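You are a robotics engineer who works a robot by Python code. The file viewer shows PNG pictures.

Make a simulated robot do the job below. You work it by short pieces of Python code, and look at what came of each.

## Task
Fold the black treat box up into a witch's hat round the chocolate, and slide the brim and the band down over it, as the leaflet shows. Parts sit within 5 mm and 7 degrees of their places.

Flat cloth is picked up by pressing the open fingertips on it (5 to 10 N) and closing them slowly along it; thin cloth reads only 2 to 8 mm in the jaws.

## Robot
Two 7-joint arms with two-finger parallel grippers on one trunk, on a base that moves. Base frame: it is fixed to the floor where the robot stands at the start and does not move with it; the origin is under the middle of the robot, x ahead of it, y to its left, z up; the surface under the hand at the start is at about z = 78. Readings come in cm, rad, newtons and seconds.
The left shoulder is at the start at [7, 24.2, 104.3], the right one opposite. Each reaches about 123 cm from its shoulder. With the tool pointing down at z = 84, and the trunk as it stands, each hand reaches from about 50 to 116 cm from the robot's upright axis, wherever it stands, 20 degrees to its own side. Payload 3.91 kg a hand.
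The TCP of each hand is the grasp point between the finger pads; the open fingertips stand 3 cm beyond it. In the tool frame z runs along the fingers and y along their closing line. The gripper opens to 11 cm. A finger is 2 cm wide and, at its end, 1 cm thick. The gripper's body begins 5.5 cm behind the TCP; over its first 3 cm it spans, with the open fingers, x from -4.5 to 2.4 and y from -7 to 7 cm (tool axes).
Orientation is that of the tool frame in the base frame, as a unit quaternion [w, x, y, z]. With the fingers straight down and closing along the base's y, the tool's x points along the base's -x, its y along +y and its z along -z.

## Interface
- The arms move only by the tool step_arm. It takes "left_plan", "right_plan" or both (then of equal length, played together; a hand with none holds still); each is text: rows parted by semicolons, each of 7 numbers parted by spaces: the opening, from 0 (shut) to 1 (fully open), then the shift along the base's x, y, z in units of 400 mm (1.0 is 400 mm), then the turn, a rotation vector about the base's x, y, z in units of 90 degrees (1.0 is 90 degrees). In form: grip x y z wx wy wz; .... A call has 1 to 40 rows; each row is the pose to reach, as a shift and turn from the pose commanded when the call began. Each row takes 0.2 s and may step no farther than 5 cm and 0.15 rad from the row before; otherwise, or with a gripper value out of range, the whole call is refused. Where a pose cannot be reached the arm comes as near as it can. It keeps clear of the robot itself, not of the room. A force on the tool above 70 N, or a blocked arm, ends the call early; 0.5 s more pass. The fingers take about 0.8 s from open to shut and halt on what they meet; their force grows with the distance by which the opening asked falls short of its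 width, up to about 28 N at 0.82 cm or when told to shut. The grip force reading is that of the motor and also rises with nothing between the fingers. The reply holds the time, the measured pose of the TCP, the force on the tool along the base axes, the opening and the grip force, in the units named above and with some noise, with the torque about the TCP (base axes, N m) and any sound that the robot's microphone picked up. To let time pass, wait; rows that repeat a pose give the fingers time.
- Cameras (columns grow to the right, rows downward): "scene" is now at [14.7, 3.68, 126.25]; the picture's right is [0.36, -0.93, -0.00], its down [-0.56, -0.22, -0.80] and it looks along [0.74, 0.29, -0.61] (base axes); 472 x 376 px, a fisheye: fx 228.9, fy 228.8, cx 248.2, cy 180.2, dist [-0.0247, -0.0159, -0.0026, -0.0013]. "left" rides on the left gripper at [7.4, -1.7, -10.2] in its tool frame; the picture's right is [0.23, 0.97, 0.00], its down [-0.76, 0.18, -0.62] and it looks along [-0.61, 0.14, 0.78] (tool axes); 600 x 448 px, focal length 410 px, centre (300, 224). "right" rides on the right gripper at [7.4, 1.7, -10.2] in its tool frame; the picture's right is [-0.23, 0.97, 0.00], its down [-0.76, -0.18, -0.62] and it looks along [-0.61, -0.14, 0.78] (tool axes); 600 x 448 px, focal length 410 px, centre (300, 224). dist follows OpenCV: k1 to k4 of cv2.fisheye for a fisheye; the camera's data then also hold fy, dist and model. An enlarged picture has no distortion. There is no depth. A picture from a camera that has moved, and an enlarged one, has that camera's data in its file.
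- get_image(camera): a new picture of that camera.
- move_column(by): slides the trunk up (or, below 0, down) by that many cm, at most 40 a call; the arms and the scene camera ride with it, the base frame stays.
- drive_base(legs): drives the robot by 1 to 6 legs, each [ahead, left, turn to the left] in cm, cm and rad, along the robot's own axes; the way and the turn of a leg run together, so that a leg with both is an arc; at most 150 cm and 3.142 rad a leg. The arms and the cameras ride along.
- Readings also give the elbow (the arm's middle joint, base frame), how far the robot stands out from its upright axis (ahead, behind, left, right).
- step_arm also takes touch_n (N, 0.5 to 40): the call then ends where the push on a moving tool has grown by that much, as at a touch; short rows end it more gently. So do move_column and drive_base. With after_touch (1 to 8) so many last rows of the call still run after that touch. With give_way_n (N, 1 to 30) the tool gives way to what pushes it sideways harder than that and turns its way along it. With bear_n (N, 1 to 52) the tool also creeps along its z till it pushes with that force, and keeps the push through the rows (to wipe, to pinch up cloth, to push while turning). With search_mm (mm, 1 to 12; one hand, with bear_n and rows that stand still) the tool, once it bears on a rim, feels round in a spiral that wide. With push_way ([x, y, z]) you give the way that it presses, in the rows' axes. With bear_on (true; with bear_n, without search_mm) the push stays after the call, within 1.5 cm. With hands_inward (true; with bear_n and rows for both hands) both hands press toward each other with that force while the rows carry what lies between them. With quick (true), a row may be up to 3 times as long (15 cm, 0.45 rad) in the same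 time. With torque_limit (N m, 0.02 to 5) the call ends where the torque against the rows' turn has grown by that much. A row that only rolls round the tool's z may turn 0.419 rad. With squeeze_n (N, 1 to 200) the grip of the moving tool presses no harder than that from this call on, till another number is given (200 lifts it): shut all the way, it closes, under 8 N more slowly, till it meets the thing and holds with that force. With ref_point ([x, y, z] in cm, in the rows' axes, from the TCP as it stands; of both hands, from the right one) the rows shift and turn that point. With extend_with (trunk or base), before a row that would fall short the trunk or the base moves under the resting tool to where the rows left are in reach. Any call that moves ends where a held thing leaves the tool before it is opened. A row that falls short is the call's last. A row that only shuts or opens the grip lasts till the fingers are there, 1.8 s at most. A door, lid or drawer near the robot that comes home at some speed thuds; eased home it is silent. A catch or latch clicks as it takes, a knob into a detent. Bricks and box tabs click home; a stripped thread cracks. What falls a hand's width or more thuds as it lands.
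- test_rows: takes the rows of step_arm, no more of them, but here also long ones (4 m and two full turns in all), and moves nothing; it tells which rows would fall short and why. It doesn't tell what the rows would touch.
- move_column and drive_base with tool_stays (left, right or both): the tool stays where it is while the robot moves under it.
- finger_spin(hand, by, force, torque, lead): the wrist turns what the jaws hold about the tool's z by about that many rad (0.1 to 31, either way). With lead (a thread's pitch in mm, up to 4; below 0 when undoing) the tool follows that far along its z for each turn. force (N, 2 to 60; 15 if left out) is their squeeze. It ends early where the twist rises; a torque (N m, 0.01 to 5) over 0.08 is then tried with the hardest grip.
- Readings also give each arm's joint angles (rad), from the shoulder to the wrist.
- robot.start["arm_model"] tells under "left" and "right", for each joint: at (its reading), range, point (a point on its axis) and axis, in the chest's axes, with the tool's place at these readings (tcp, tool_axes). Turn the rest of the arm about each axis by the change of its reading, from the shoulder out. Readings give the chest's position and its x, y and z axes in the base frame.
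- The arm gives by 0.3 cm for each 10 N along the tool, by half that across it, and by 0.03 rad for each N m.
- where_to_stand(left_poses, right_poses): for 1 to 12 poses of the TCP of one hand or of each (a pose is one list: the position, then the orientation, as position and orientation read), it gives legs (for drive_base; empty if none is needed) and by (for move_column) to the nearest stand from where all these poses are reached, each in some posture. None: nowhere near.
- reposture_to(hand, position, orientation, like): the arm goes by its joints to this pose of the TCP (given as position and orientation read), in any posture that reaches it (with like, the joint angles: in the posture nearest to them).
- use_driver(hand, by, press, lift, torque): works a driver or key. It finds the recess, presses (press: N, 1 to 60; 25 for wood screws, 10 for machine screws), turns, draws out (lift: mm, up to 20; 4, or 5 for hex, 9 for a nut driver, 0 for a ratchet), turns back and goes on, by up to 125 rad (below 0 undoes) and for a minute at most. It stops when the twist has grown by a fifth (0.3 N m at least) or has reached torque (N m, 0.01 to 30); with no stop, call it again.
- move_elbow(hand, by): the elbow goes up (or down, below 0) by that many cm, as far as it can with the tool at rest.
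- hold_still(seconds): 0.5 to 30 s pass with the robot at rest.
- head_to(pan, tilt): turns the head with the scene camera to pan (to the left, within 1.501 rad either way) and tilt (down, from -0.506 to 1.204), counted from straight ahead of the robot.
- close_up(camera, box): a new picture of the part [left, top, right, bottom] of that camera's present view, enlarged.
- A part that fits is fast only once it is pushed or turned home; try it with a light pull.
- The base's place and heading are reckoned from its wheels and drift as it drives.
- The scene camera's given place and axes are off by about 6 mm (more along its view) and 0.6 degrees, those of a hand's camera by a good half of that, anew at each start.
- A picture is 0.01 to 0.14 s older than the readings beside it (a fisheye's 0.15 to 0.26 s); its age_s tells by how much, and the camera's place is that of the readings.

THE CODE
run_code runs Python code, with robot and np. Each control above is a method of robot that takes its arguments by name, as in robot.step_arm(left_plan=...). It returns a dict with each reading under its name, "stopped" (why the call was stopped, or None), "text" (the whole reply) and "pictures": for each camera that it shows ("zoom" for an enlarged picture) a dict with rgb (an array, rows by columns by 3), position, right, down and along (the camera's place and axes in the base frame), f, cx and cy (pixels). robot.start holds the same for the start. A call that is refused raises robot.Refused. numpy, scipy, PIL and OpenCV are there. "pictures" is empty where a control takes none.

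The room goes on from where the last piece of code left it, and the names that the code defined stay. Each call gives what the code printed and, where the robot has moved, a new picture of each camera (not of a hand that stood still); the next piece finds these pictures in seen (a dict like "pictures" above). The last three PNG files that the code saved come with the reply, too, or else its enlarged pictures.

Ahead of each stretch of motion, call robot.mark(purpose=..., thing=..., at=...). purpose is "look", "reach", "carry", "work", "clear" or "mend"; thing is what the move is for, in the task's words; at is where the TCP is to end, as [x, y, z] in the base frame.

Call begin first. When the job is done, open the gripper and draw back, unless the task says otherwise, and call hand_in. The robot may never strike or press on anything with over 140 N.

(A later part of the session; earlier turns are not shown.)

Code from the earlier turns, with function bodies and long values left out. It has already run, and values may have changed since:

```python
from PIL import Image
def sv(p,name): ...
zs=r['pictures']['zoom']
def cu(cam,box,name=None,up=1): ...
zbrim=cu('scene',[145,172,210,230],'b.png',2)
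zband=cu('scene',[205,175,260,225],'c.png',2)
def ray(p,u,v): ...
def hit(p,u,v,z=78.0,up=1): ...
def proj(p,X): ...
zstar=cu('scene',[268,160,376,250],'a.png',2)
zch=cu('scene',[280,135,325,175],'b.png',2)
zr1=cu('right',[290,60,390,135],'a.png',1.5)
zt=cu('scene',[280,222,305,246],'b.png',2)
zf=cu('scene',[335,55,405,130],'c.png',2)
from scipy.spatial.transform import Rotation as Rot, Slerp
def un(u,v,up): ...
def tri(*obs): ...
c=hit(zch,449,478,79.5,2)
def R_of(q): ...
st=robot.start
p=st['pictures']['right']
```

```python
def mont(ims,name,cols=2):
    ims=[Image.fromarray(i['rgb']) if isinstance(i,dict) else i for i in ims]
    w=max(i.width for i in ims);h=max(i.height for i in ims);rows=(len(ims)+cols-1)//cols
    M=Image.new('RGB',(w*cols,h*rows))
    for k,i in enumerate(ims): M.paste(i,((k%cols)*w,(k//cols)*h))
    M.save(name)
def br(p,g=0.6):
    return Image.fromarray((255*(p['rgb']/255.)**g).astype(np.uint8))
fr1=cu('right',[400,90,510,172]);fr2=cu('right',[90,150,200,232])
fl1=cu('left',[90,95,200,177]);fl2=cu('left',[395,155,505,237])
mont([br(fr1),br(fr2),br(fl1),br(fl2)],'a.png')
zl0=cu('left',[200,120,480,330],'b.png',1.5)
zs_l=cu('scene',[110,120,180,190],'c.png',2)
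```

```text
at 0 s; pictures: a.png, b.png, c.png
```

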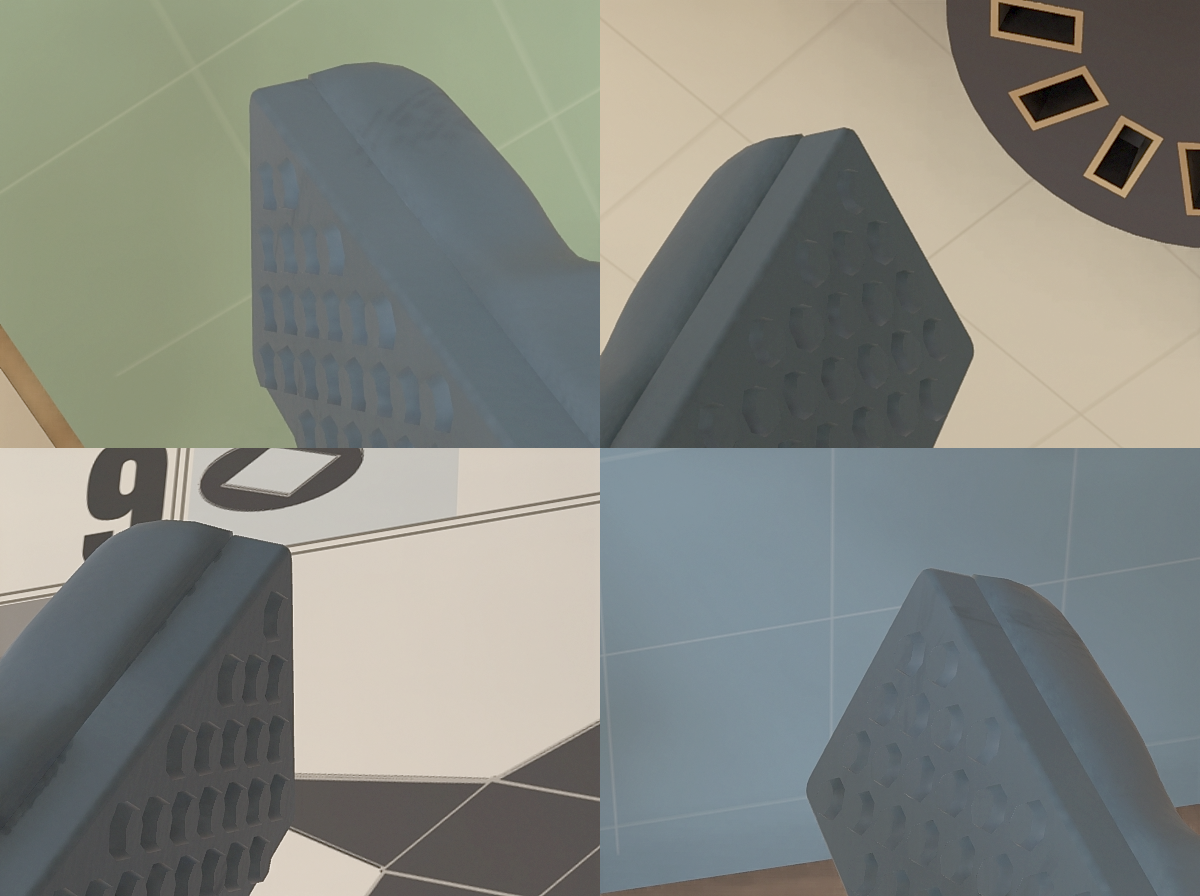

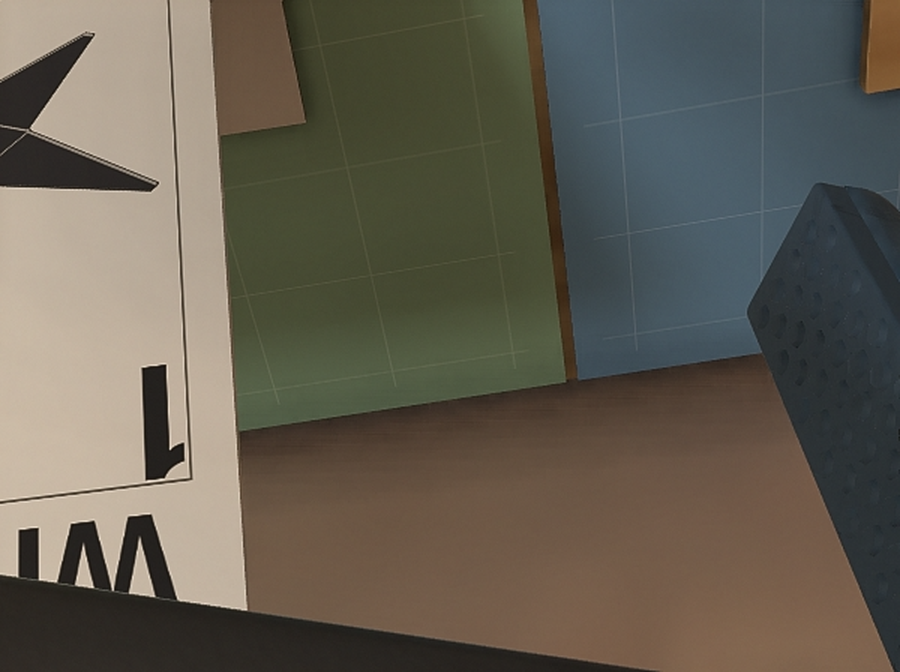

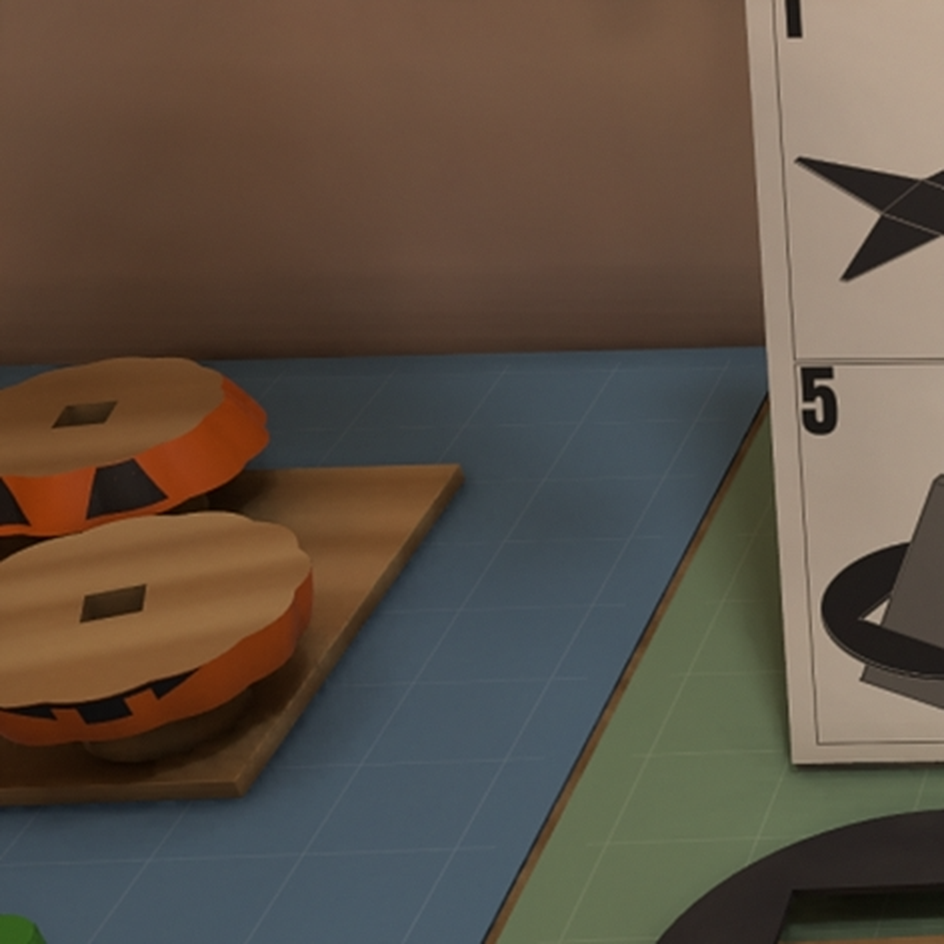

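```python
from scipy.optimize import least_squares
CAL={c:np.zeros(6) for c in ('scene','left','right')}
def fix(p,cam,c=None):
    c=CAL[cam] if c is None else c
    A=np.array([p['right'],p['down'],p['along']],float).T
    B=A@Rot.from_rotvec(c[3:]).as_matrix()
    q=dict(p); q['position']=np.array(p['position'],float)+A@c[:3]; q['right'],q['down'],q['along']=B.T
    return q
def toolpt(r,h,v): return np.array(r[h+'_position'])+R_of(r[h+'_orientation']).apply(v)
KN=[] # cam,p,uv,(reading,hand,sx,y)
KN+=[('right',fr1,(250,91),(st,'right',1,5.5)),('right',fr1,(253,368),(st,'right',-1,5.5)),('right',fr2,(251,125),(st,'right',1,-5.5)),('right',fr2,(376,350),(st,'right',-1,-5.5))]
KN+=[('left',fl1,(291,98),(st,'left',1,-5.5)),('left',fl1,(295,372),(st,'left',-1,-5.5)),('left',fl2,(327,117),(st,'left',1,5.5)),('left',fl2,(204,343),(st,'left',-1,5.5))]
KN+=[('scene',zf,un(450,862,2),(st,'right',-1,-5.5)),('scene',zf,un(460,881,2),(st,'right',1,-5.5))]
OB=[('right',zr1,un(337,571,1.5),'F1'),('right',zr1,un(406,578,1.5),'F2')]
for n,uv in dict(F1=(574,250),F2=(558,245),L1=(49,267),L2=(39,275),N1=(154,709),N2=(173,719),R1=(857,677),R2=(863,663),cFL=(355,354),cFR=(532,436),cNR=(446,547),cNL=(260,452)).items(): OB.append(('scene',zstar,un(*uv,2),n))
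OB+=[('left',zl0,un(158,184,1.5),'x_s1'),('scene',zs_l,un(797,160,2),'x_s1'),('left',zl0,un(92,34,1.5),'x_s2'),('scene',zs_l,un(844,280,2),'x_s2'),('left',zl0,un(29,130,1.5),'x_s3'),('scene',zs_l,un(882,215,2),'x_s3'),('left',zl0,un(867,93,1.5),'x_board'),('scene',zs_l,un(459,464,2),'x_board')]
ZT=[78.0,0.6]
def bundle(show=True):
    global PT,ZTAB,FW,FZ
    names=sorted({o[3] for o in OB}); cams=['scene','left','right']
    X0=[]
    for n in names:
        ob=[(o[1],*o[2]) for o in OB if o[3]==n]
        X0.append(tri(*ob)[0] if n.startswith('x_') else hit(*ob[0],78.2))
    def res(x):
        c={k:x[6*i:6*i+6] for i,k in enumerate(cams)}; zt,fw,fz,fy=x[18:22]; P=dict(zip(names,x[22:].reshape(-1,3))); r=[]
        r+=list(c['scene']/np.array([.4,.4,.7,.007,.007,.007]))
        for k in ('left','right'): r+=list(c[k]/np.array([.25,.25,.4,.004,.004,.004]))
        r+=[(zt-ZT[0])/ZT[1],(fw-1)/.05,(fz-3)/.2,fy/.05]
        for cam,p,uv,(rd,h,sx,y) in KN:
            X=toolpt(rd,h,[sx*fw,y+np.sign(y)*fy,fz]); r+=list((proj(fix(p,cam,c[cam]),X)-uv)/p['f']/.002)
        for cam,p,uv,n in OB: r+=list((proj(fix(p,cam,c[cam]),P[n])-uv)/p['f']/(.001 if cam=='scene' else .002))
        for n in names:
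            if n.startswith('g_'): r.append((P[n][2]-zt)/.02)
            elif not n.startswith('x_'): r.append((P[n][2]-zt-.17)/.04)
        return np.array(r)
    s=least_squares(res,np.r_[np.zeros(18),78,1,3,0,np.ravel(X0)])
    for i,k in enumerate(cams): CAL[k]=s.x[6*i:6*i+6]
    ZTAB,FW,FZ=s.x[18:21]; PT=dict(zip(names,s.x[22:].reshape(-1,3)))
    if show:
        print('cost',s.cost,'max',abs(s.fun).max(),np.argmax(abs(s.fun)),s.x[18:22])
        for k in cams: print(k,CAL[k][:3],np.degrees(CAL[k][3:]))
        for n in names: print(n,PT[n])
bundle()
print('choc',hit(fix(zch,'scene'),449,478,ZTAB+1.6,2))

# ---- motion helpers
R0=R_of([0,0,1,0])
def yawR(deg): return Rot.from_euler('z',deg,degrees=True)*R0
LAST=robot.start
CMD={h:[np.array(LAST[h+'_position'],float),R_of(LAST[h+'_orientation']),1.0] for h in ('left','right')}
def sync(r,hands=('left','right')):
    global LAST; LAST=r
    for h in hands: CMD[h][0]=np.array(r[h+'_position'],float); CMD[h][1]=R_of(r[h+'_orientation'])
def path(h,wps,v=3.5,w=0.13,n=None,start=None,smooth=True):
    P=[tuple(start or CMD[h])]
    for p,R,g in wps: P.append((np.array(p,float) if p is not None else P[-1][0],R if R is not None else P[-1][1],g if g is not None else P[-1][2]))
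    T=[0]
    for a,b in zip(P,P[1:]): T.append(T[-1]+max(np.linalg.norm(b[0]-a[0])/v,(b[1]*a[1].inv()).magnitude()/w,1e-3))
    n=n or max(1,int(np.ceil(T[-1])))
    ts=np.clip(np.linspace(0,T[-1],n+1),0,T[-1]); sl=Slerp(T,Rot.concatenate([p[1] for p in P]))
    X=np.array([[np.interp(t,T,[p[0][k] for p in P]) for k in range(3)] for t in ts])
    if smooth and n>3: X[1:-1]=.25*X[:-2]+.5*X[1:-1]+.25*X[2:]
    return [(X[i],sl(ts[i]),float(np.interp(ts[i],T,[p[2] for p in P]))) for i in range(1,n+1)]
def rows(h,poses):
    p0,Rr,_=CMD[h]
    return '; '.join('%.4f '%g+' '.join('%.5f'%x for x in np.r_[(p-p0)/40,(R*Rr.inv()).as_rotvec()/(np.pi/2)]) for p,R,g in poses)
def show(r,hands):
    print('t',r['t'],'stopped:',r['stopped'],[l for l in r['text'].split('\n') if not l.startswith(('left_','right_','t:','trunk','robot x','stands','chest','head'))])
    for h in hands: print(' ',h,np.array(r[h+'_position']),'F',np.array(r[h+'_ft_force']),'T',np.array(r[h+'_torque']),'w',r[h+'_gripper_width'],'gf',r[h+'_grip_force'],'q',np.array(r[h+'_joint angles']),'oerr',np.degrees((R_of(r[h+'_orientation'])*CMD[h][1].inv()).as_rotvec()))
def play(left=None,right=None,**kw):
    global LAST
    pl={h:list(p) for h,p in (('left',left),('right',right)) if p}
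    n=max(len(p) for p in pl.values())
    for p in pl.values(): p+= [p[-1]]*(n-len(p))
    for i in range(0,n,40):
        r=robot.step_arm(**{h+'_plan':rows(h,p[i:i+40]) for h,p in pl.items()},**kw); LAST=r
        for h,p in pl.items(): CMD[h]=list(p[i:i+40][-1])
        if r['stopped']: break
    show(r,pl)
    if r['stopped']: sync(r,pl)
    return r
def test(left=None,right=None):
    pl={h:p for h,p in (('left',left),('right',right)) if p}
    print(robot.test_rows(**{h+'_plan':rows(h,p) for h,p in pl.items()})['text'])
test(right=path('right',[([95,10,95],R0,.65),([96,11,81.5],R0,.65)]))
```

```text
cost 4.805494807513395 max 1.2656291892598197 12 [78.04  0.97  2.82  0.03]
scene [ 0.19 -0.14 -0.02] [0.03 0.39 0.02]
left [-0.17 -0.21  0.1 ] [ 0.03 -0.09  0.15]
right [ 0.32 -0.12  0.33] [0.02 0.2  0.  ]
F1 [87.22 -6.49 78.21]
F2 [87.45 -5.74 78.21]
L1 [76.75 17.05 78.21]
L2 [75.97 17.32 78.21]
N1 [53.14  6.64 78.21]
N2 [52.96  5.91 78.21]
R1 [ 63.67 -16.89  78.21]
R2 [ 64.45 -17.16  78.21]
cFL [75.49  2.48 78.21]
cFR [72.74 -5.22 78.21]
cNL [67.62  5.38 78.21]
cNR [64.88 -2.38 78.21]
x_board [75.62 79.74 78.79]
x_s1 [73.51 56.31 96.36]
x_s2 [72.21 54.32 92.89]
x_s3 [73.77 53.41 94.78]
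choc [96.34 10.86 79.64]
every row is in reach
at 0 s; pictures: scene
```

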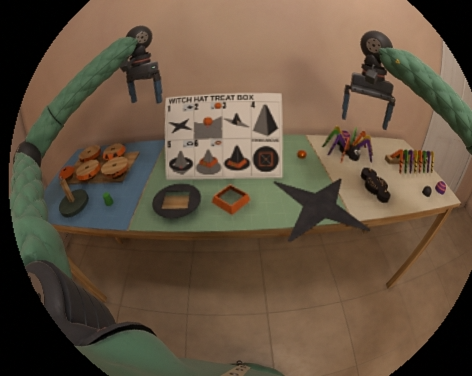

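```python
robot.mark(purpose='reach',thing='chocolate',at=[96.3,10.9,81.6])
r=play(right=path('right',[([93,7,98],R0,.7),([96.3,10.8,90],R0,.6)]))
zc2=cu('right',[200,0,440,180],'a.png',1.5)
zc3=cu('scene',[260,70,370,180],'b.png',2)
```

```text
t 3.2 stopped: None ["right joints allow a turn about the tool's z of: [5.236, -0.698]"]
  right [96.22 10.8  90.22] F [-0.1  0.6  0.5] T [0.02 0.01 0.02] w 6.6 gf 0.1 q [ 1.64  0.11 -1.57  1.   -1.53  1.61 -2.25] oerr [-0.11  0.    0.11]
at 3 s; pictures: scene, right, a.png, b.png
```

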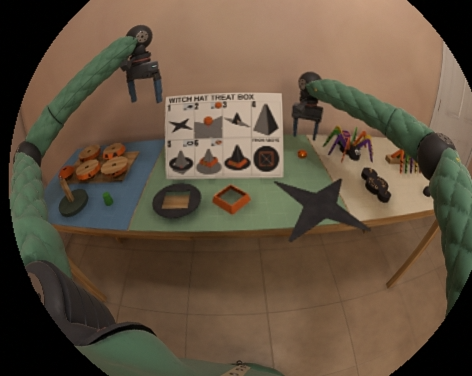

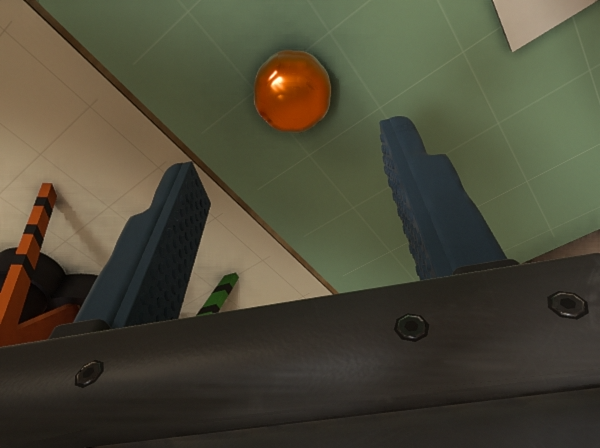

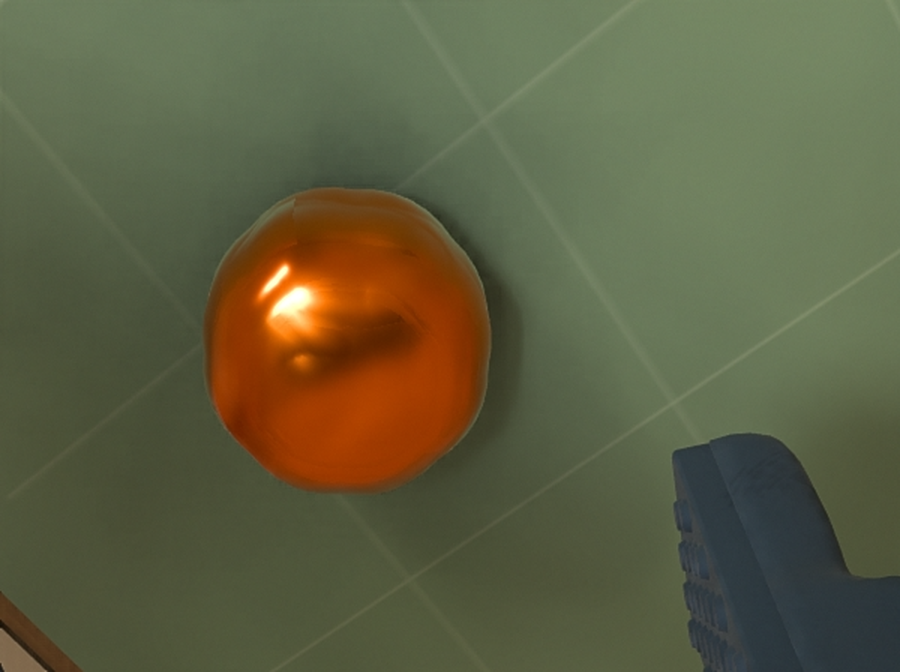

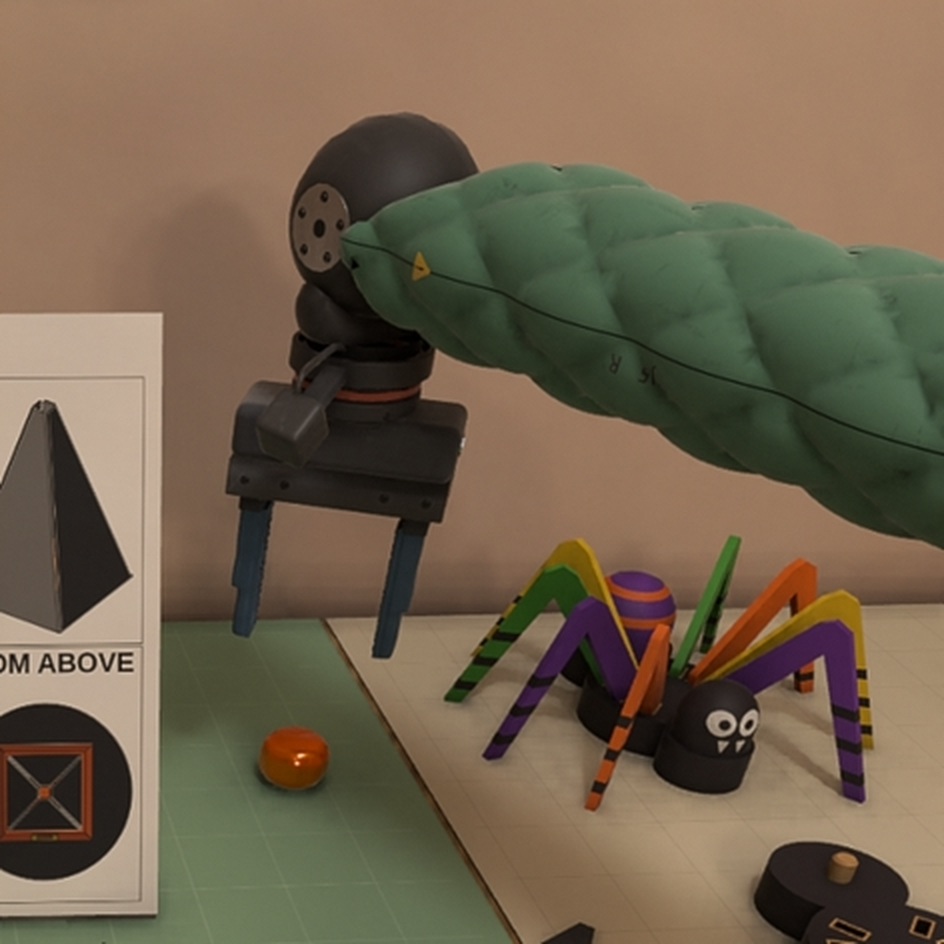

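```python
for uv in [(484,122),(673,405),(410,579)]:
    X=hit(fix(zc2,'right'),*uv,ZTAB,1.5); print(X,proj(fix(zch,'scene'),X)*2+.5)
print(tri((fix(zc2,'right'),*un(347,340,1.5)),(fix(zch,'scene'),*un(449,478,2))))
print(hit(fix(zc2,'right'),204,340,79.6,1.5),hit(fix(zc2,'right'),490,340,79.6,1.5))
zg=cu('scene',[285,140,320,170])
a=zg['rgb'].astype(float).mean(2); import cv2
def enh(p,k=12,s=6):
    a=p['rgb'].astype(np.float32); a=cv2.GaussianBlur(a,(0,0),.7); return Image.fromarray(np.clip(128+k*(a-cv2.GaussianBlur(a,(0,0),s)),0,255).astype(np.uint8))
enh(zch).resize((944,944),Image.LANCZOS).save('a.png')
```

```text
[94.39 13.38 78.04] [329.11 549.43]
[98.95 15.44 78.04] [287.39 451.49]
[100.95  10.95  78.04] [466.72 446.91]
(array([96.32, 10.95, 79.62]), [0.09, 0.09])
[95.87  9.14 79.6 ] [96.75 12.94 79.6 ]
at 3 s; pictures: a.png
```

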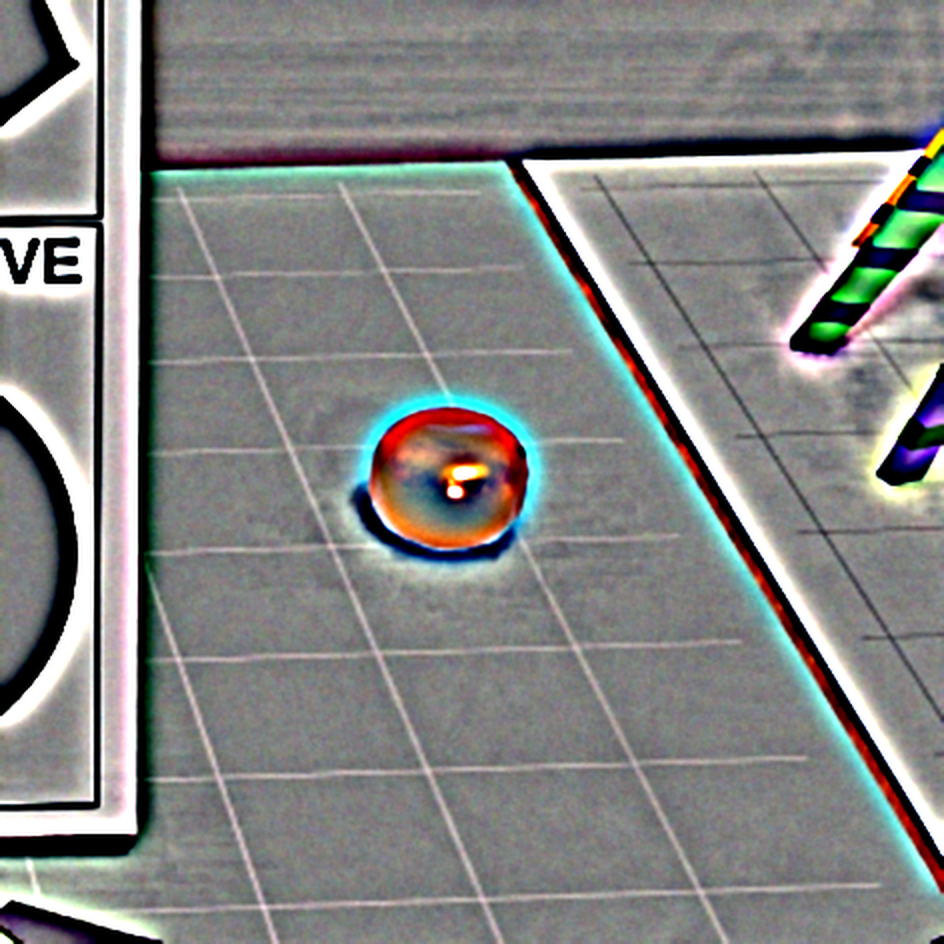

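```python
OB+=[('right',zc2,un(484,122,1.5),'g_1'),('scene',zch,un(331,547,2),'g_1'),('right',zc2,un(673,405,1.5),'g_2'),('scene',zch,un(290,449,2),'g_2'),('right',zc2,un(347,340,1.5),'x_choc'),('scene',zch,un(449,478,2),'x_choc')]
bundle(False)
r=play(right=path('right',[([96.35,11.0,81.5],R0,.55)],v=2.2))
r=play(right=path('right',[(None,None,0)]),squeeze_n=8)
if 3.3<r['right_gripper_width']<4.3:
    zheld=cu('right',[180,100,440,294],'a.png',1.5); rheld=r
    C=np.mean([PT[k] for k in ('cFL','cFR','cNL','cNR')],0); print(C,ZTAB)
    robot.mark(purpose='carry',thing='chocolate',at=[C[0],C[1],81.8])
    r=play(right=path('right',[([95.5,10.5,87],R0,0),([84,3,89],yawR(-10),0),([C[0],C[1],87],yawR(-20),0)],v=3))
    zb1=cu('right',[100,0,500,300]); br(zb1).resize((1200,896),Image.LANCZOS).save('b.png')
```

```text
t 4.6 stopped: None ["right joints allow a turn about the tool's z of: [5.236, -0.698]"]
  right [96.04 10.86 81.54] F [ 0.1 -0.1 -0.5] T [ 0.01 -0.01 -0.01] w 6.21 gf 0.1 q [ 1.56  0.1  -1.6   1.   -1.57  1.53 -2.24] oerr [-0.23  0.11  0.11]
t 6.7 stopped: None ["right joints allow a turn about the tool's z of: [5.236, -0.698]"]
  right [96.24 10.98 81.58] F [ 0.6 -0.6 -0.6] T [-0.02  0.    0.01] w 3.8 gf 5.3 q [ 1.56  0.1  -1.6   1.   -1.57  1.53 -2.25] oerr [-0.11  0.11  0.11]
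[70.15  0.1  78.21] 78.0363000882335
t 9.1 stopped: stopped in row 9 (right hand): the held thing left the tool; the commanded pose is now the measured one ["right joints allow a turn about the tool's z of: [4.712, -1.222]", 'stopped in row 9 (right hand): the held thing left the tool; the commanded pose is now the measured one']
  right [80.    1.99 88.38] F [ 0.4  0.  -0.4] T [ 0.02 -0.04 -0.01] w 2.49 gf 0.0 q [ 1.63  0.43 -1.58  1.64 -1.52  1.58 -1.72] oerr [-0.04 -0.23  7.26]
at 10 s; pictures: scene, right, a.png, b.png
```

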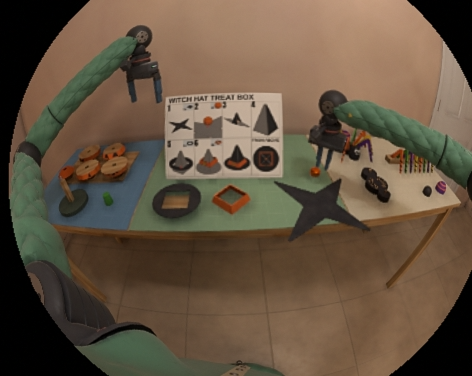

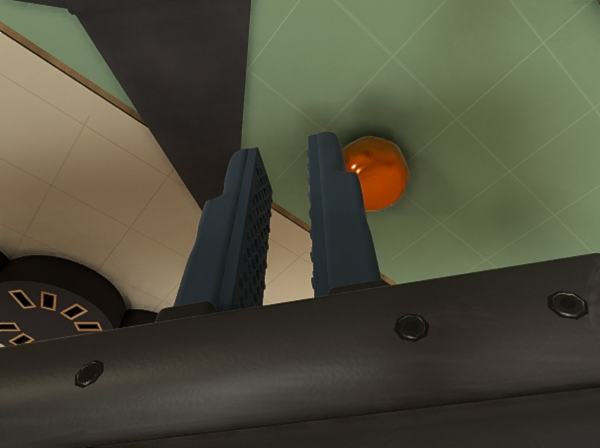

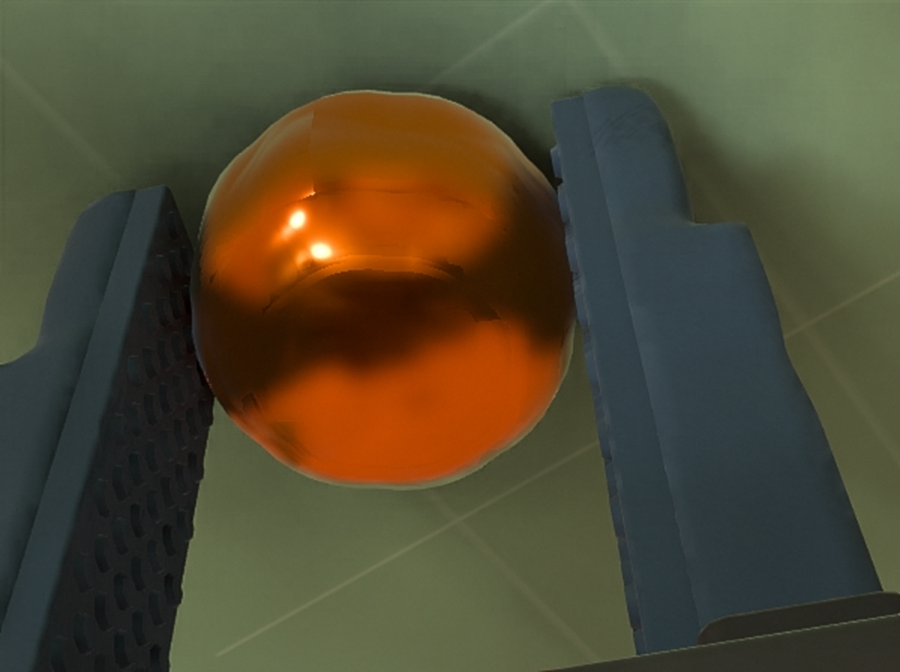

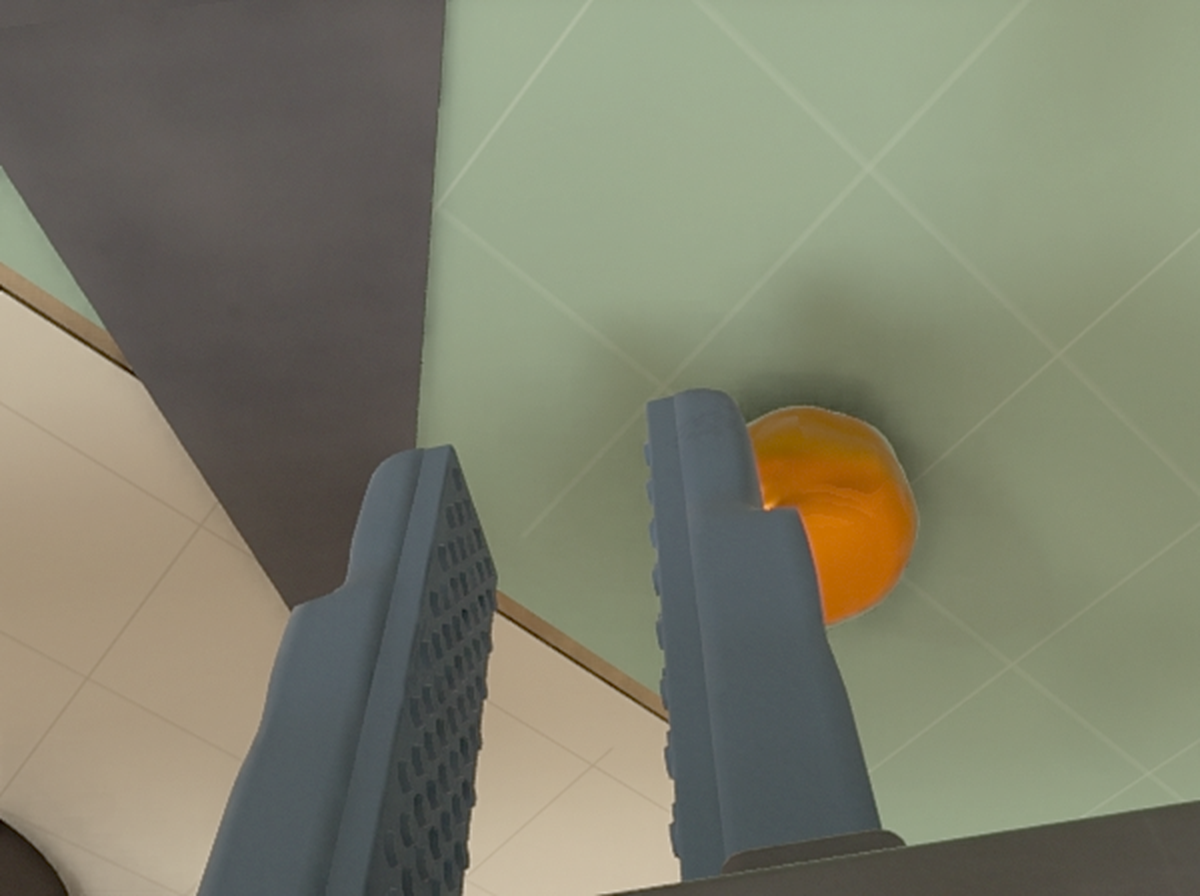

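```python
zd=cu('scene',[300,158,330,186],'a.png',2)
zd2=cu('right',[320,120,440,225],'b.png',1.5)
print(LAST['text'])
print(rheld['text'])
```

```text
t: 9.1
left_position: [66.11, 58.23, 109.67]
left_orientation: [0.0, 0.0, 1.0, -0.001]
left_ft_force: [0.5, 0.5, -0.4]
left_torque: [0.02, 0.01, -0.03]
left_gripper_width: 10.99
left_grip_force: 0.1
left_joint angles: [1.679, 1.316, -1.206, 1.773, 1.696, -2.018, 0.49]
left_elbow: [23.8, 75.54, 107.24]
right_position: [80.0, 1.99, 88.38]
right_orientation: [0.002, 0.111, 0.994, 0.0]
right_ft_force: [0.4, 0.0, -0.4]
right_torque: [0.02, -0.04, -0.01]
right_gripper_width: 2.49
right_grip_force: 0.0
right_joint angles: [1.632, 0.433, -1.576, 1.635, -1.525, 1.58, -1.717]
right_elbow: [57.93, -43.85, 107.08]
right joints allow a turn about the tool's z of: [4.712, -1.222]
trunk travel left (down, up): [-48.7, 45.3]
robot x, y, heading: [-0.01, -0.04, 0.0]
stands out: [85.4, 27.0, 84.5, 50.9]
chest position: [1.09, 0.45, 104.16]
chest axes: [[1.0, -0.0002, -0.0094], [0.0001, 1.0, -0.0037], [0.0094, 0.0037, 0.9999]]
head pan, tilt: [0.368, 0.641]
stopped in row 9 (right hand): the held thing left the tool; the commanded pose is now the measured one
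t: 6.7
left_position: [66.09, 58.26, 109.68]
left_orientation: [0.0, 0.0, 1.0, -0.001]
left_ft_force: [0.1, -0.5, -0.1]
left_mean force: [-0.18, 0.0, 0.03]
left_torque: [0.0, 0.0, -0.02]
left_gripper_width: 10.99
left_grip_force: 0.2
left_joint angles: [1.679, 1.316, -1.204, 1.777, 1.696, -2.019, 0.494]
left_elbow: [23.48, 75.56, 107.58]
right_position: [96.24, 10.98, 81.58]
right_orientation: [-0.001, -0.001, 1.0, -0.001]
right_ft_force: [0.6, -0.6, -0.6]
right_mean force: [-0.16, 0.0, 0.08]
right_torque: [-0.02, 0.0, 0.01]
right_gripper_width: 3.8
right_grip_force: 5.3
right_joint angles: [1.557, 0.105, -1.6, 1.002, -1.571, 1.529, -2.246]
right_elbow: [61.34, -26.21, 103.52]
right joints allow a turn about the tool's z of: [5.236, -0.698]
trunk travel left (down, up): [-48.8, 45.2]
robot x, y, heading: [-0.01, -0.04, 0.0]
stands out: [102.0, 27.0, 84.6, 34.3]
chest position: [1.01, 0.46, 104.28]
chest axes: [[0.9999, -0.0001, -0.0101], [0.0, 1.0, -0.0049], [0.0101, 0.0049, 0.9999]]
head pan, tilt: [0.368, 0.641]
at 10 s; pictures: a.png, b.png
```

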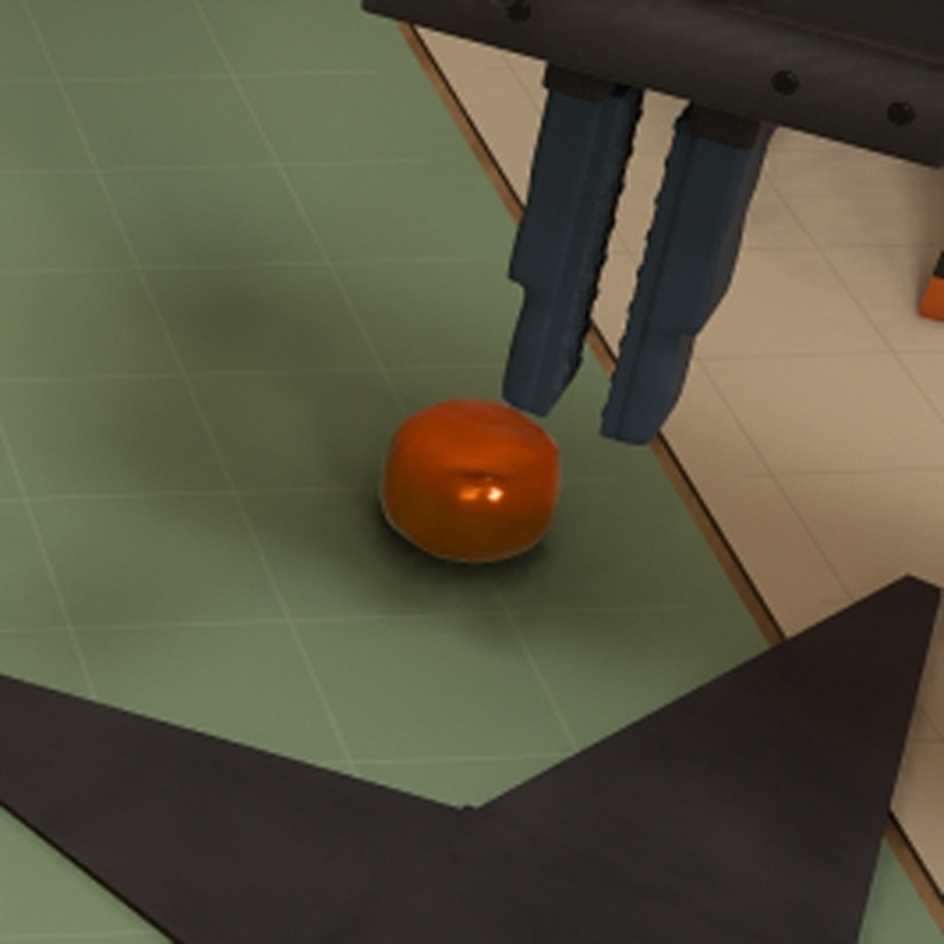

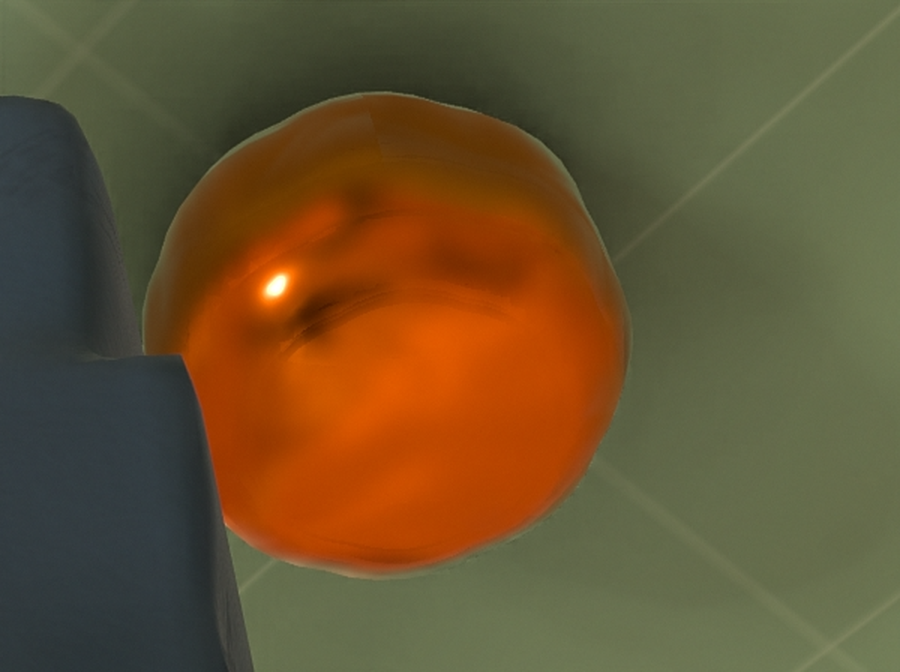

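```python
X,e=tri((fix(zd2,'right'),*un(386,335,1.5)),(fix(zd,'scene'),*un(471,481,2))); print(X,e)
print(hit(fix(zd2,'right'),386,335,79.62,1.5),hit(fix(zd,'scene'),471,481,79.62,2))
def intool(r,h,X): return R_of(r[h+'_orientation']).inv().apply(np.array(X)-r[h+'_position'])
Y=hit(fix(zheld,'right'),385,288,79.62,1.5); print(Y,intool(rheld,'right',Y))
CH=X
```

```text
[85.41  4.08 79.62] [0.03, 0.03]
[85.4   4.12 79.62] [85.43  4.05 79.62]
[96.27 11.04 79.62] [-0.03  0.06  1.96]
at 10 s; pictures: none, as the robot has not moved
```

```python
CMD['right'][2]=0.23
robot.mark(purpose='mend',thing='chocolate',at=[85.4,4.1,81.2])
ps=path('right',[([84.8,3.9,87],yawR(-19.6),.6),([85.42,4.1,85],None,.6),([85.42,4.1,81.15],None,.55)],v=1.8)
ps=[(p,R,.6) for p,R,g in ps]
r=play(right=ps+[ps[-1]])
r=play(right=path('right',[(None,None,0)])*2,squeeze_n=20)
zheld=cu('right',[180,100,440,294],'a.png',1.5); rheld=r
```

```text
t 12.2 stopped: None ["right joints allow a turn about the tool's z of: [4.712, -1.222]"]
  right [85.49  4.3  81.3 ] F [-0.2  0.1  0.6] T [-0.03 -0.01 -0.01] w 6.58 gf 0.0 q [ 1.56  0.35 -1.61  1.46 -1.58  1.52 -1.69] oerr [-0.11  0.02  0.02]
t 14.4 stopped: None ["right joints allow a turn about the tool's z of: [4.712, -1.222]"]
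  right [85.46  4.25 81.34] F [ 0.4 -0.7  0.8] T [ 0.01  0.02 -0.03] w 3.61 gf 16.1 q [ 1.56  0.35 -1.61  1.46 -1.58  1.52 -1.69] oerr [-0.43  0.19  0.02]
at 14 s; pictures: scene, right, a.png
```

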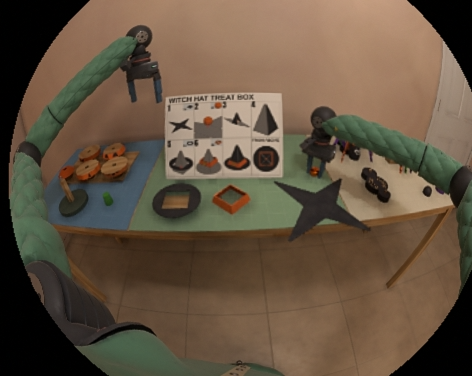

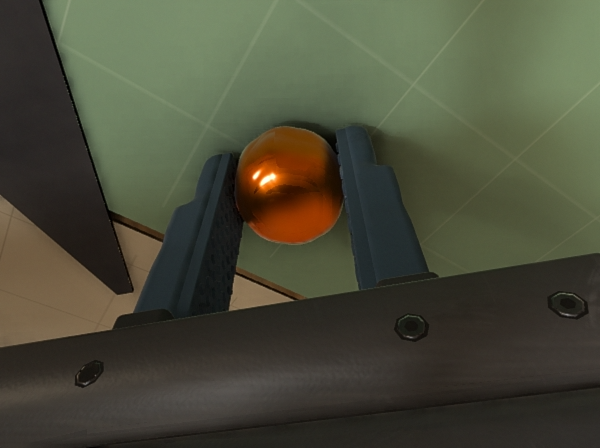

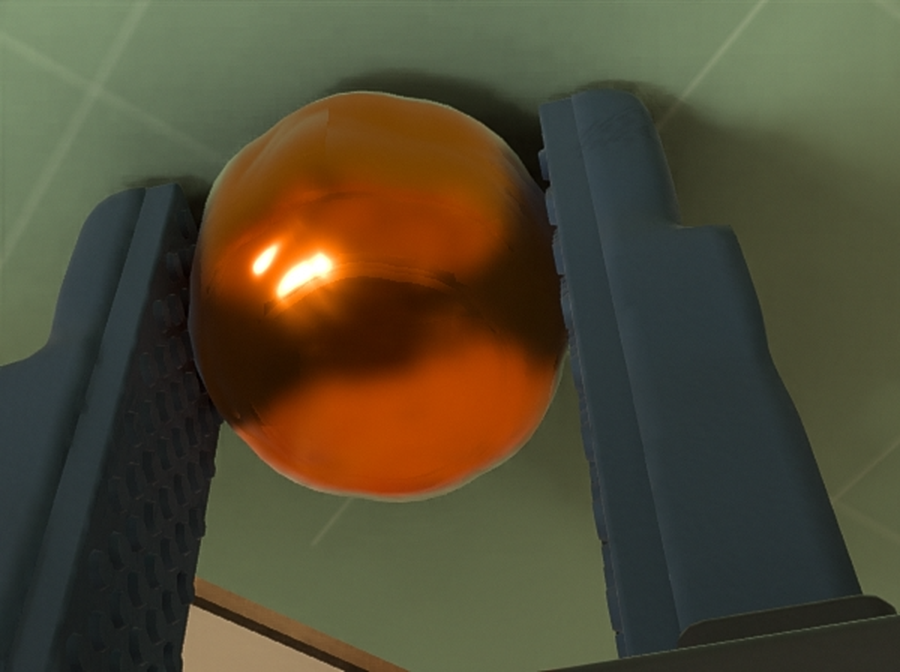

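```python
Y=hit(fix(zheld,'right'),382,295,79.62,1.5); off=intool(rheld,'right',Y); print(Y,off)
tg=C-CMD['right'][1].apply(off)
robot.mark(purpose='carry',thing='chocolate',at=[tg[0],tg[1],81.5])
r=play(right=path('right',[([84.8,3.9,83.8],None,0),([tg[0]+1,tg[1]+.3,83.8],None,0),([tg[0],tg[1],83],None,0)],v=2.2))
zb1=cu('right',[100,0,500,300]); br(zb1).resize((1200,896),Image.LANCZOS).save('a.png')
zb2=cu('scene',[295,180,345,230]); br(zb2).resize((944,944),Image.LANCZOS).save('b.png')
```

```text
[85.43  4.35 79.62] [0.06 0.1  1.72]
t 16.7 stopped: None ["right joints allow a turn about the tool's z of: [4.363, -1.396]"]
  right [70.17 -0.04 83.14] F [ 0.  -0.7 -0.1] T [ 0.05 -0.02  0.01] w 3.58 gf 15.7 q [ 1.57  0.53 -1.6   1.89 -1.59  1.54 -1.44] oerr [0.04 0.23 0.04]
at 17 s; pictures: scene, right, a.png, b.png
```

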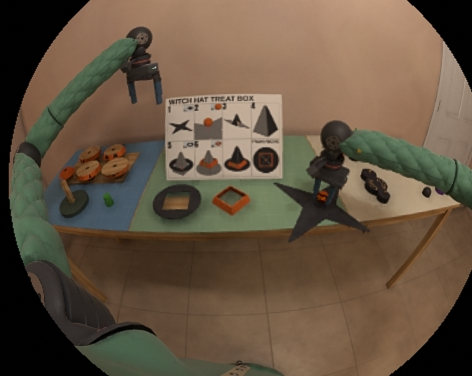

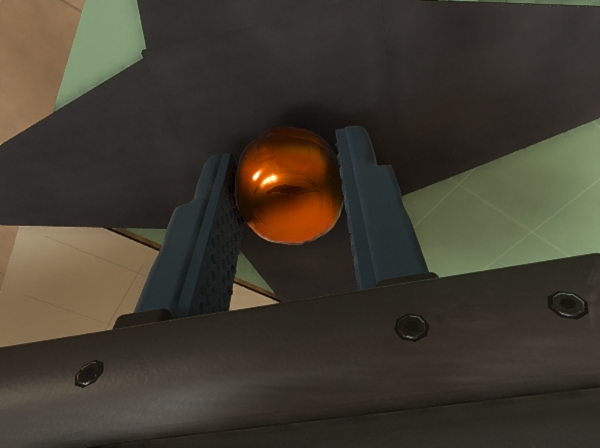

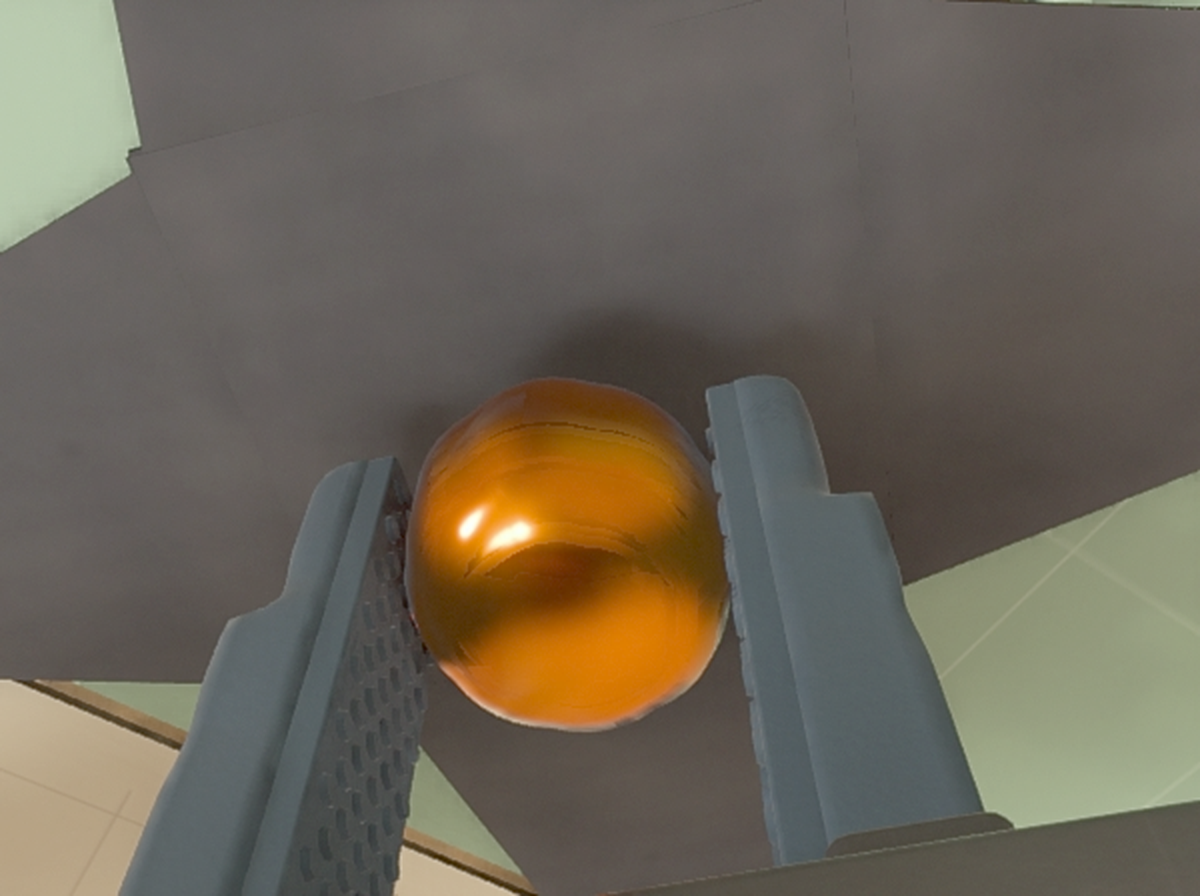

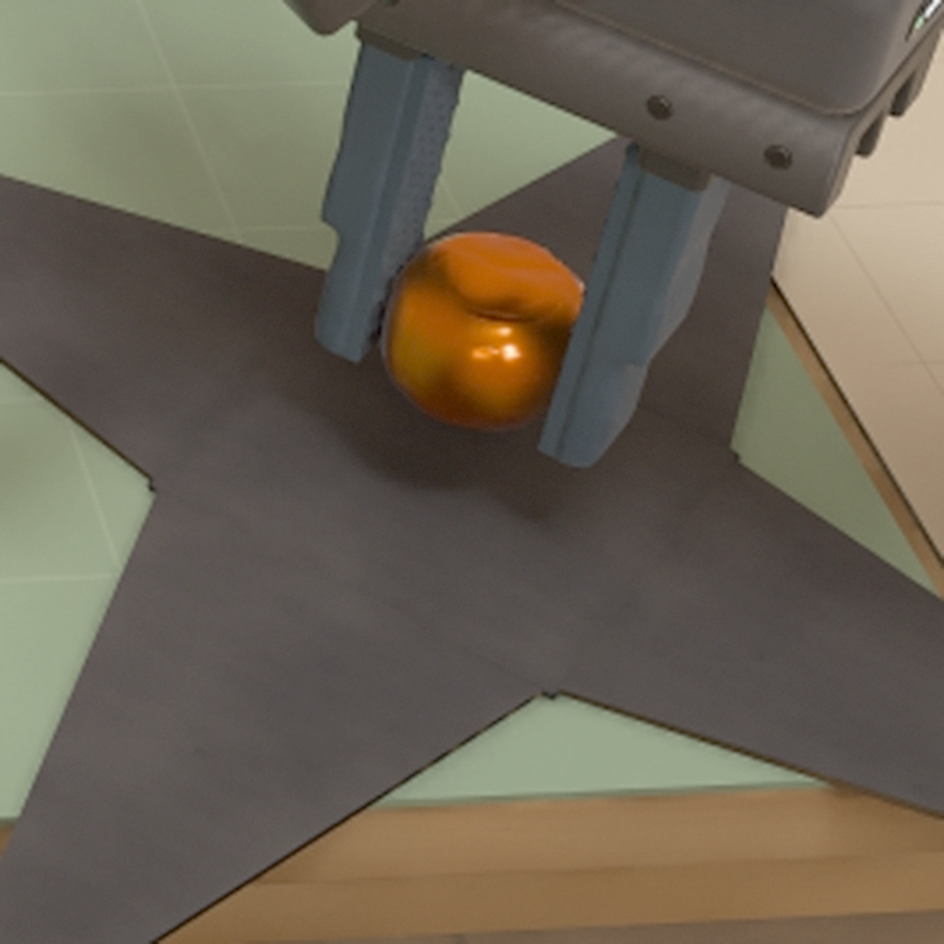

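```python
A0=np.radians(-19.6)
def loc(X,Cc=None,a=None):
    Cc=C if Cc is None else Cc; a=A0 if a is None else a
    return Rot.from_euler('z',-a).apply(np.array(X)-Cc)
p=fix(zb1,'right')
for n,uv in dict(cNR=(126,157),crN=(758,2),crL=(846,5),crL2=(857,140),eR=(199,683),eR2=(0,679),eL=(905,585),eL2=(1199,471),eF=(424,747),eF2=(537,893),eN=(113,0),eRn=(0,252)).items(): print(n,loc(hit(p,*uv,ZTAB+.17,2)))
p=fix(zb2,'scene')
for n,uv in dict(cNR=(552,695),cNL=(148,486),cFR=(738,453)).items(): print(n,loc(hit(p,*uv,ZTAB+.17,2)))
X,e=tri((fix(zb1,'right'),*un(568,553,2)),(fix(zb2,'scene'),*un(487,331,2))); print(loc(X),e,intool(r,'right',X))
print(tri((fix(zb1,'right'),*un(126,157,2)),(fix(zb2,'scene'),*un(552,695,2))))
for k in ['F1','F2','L1','L2','N1','N2','R1','R2']: print(k,loc(PT[k]))
```

```text
cNR [-4.34 -4.25  0.  ]
crN [-4.27  3.13  0.  ]
crL [-4.03  4.05  0.  ]
crL2 [-2.61  4.03  0.  ]
eR [ 3.14 -6.74  0.  ]
eR2 [ 2.36 -9.71  0.  ]
eL [3.78 4.11 0.  ]
eL2 [2.79 8.19 0.  ]
eF [ 5.21 -3.75  0.  ]
eF2 [ 9.06 -2.87  0.  ]
eN [-5.86 -3.64  0.  ]
eRn [-3.66 -6.25  0.  ]
cNR [-4.29 -4.2   0.  ]
cNL [-4.28  4.2   0.  ]
cFR [ 4.18 -4.24  0.  ]
[-0.05 -0.02  3.61] [0.09, 0.09] [0.11 0.11 1.32]
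(array([64.64, -2.42, 78.27]), [0.0, 0.0])
F1 [18.24 -0.46  0.  ]
F2 [18.21  0.33 -0.01]
L1 [ 0.47 18.2   0.  ]
L2 [-0.35 18.2   0.  ]
N1 [-18.23   0.47   0.  ]
N2 [-18.16  -0.27   0.  ]
R1 [ -0.43 -18.16   0.  ]
R2 [  0.39 -18.15   0.  ]
at 17 s; pictures: none, as the robot has not moved
```

```python
C=C+Rot.from_euler('z',A0).apply([-.04,-.03,0])
p=CMD['right'][0]
r=play(right=path('right',[([p[0],p[1],81.7],None,0)],v=.5)+[(np.array([p[0],p[1],z]),CMD['right'][1],0) for z in (81.55,81.42,81.3,81.3)],touch_n=2.5)
zb2=cu('scene',[295,180,345,230]); br(zb2).resize((944,944),Image.LANCZOS).save('b.png')
```

```text
t 18.2 stopped: None ["right joints allow a turn about the tool's z of: [4.363, -1.396]"]
  right [70.33  0.07 81.52] F [ 1.2  0.3 -0.2] T [ 0.02  0.01 -0.02] w 3.58 gf 16.1 q [ 1.55  0.53 -1.61  1.89 -1.61  1.52 -1.44] oerr [0.04 0.23 0.04]
at 18 s; pictures: scene, right, b.png
```

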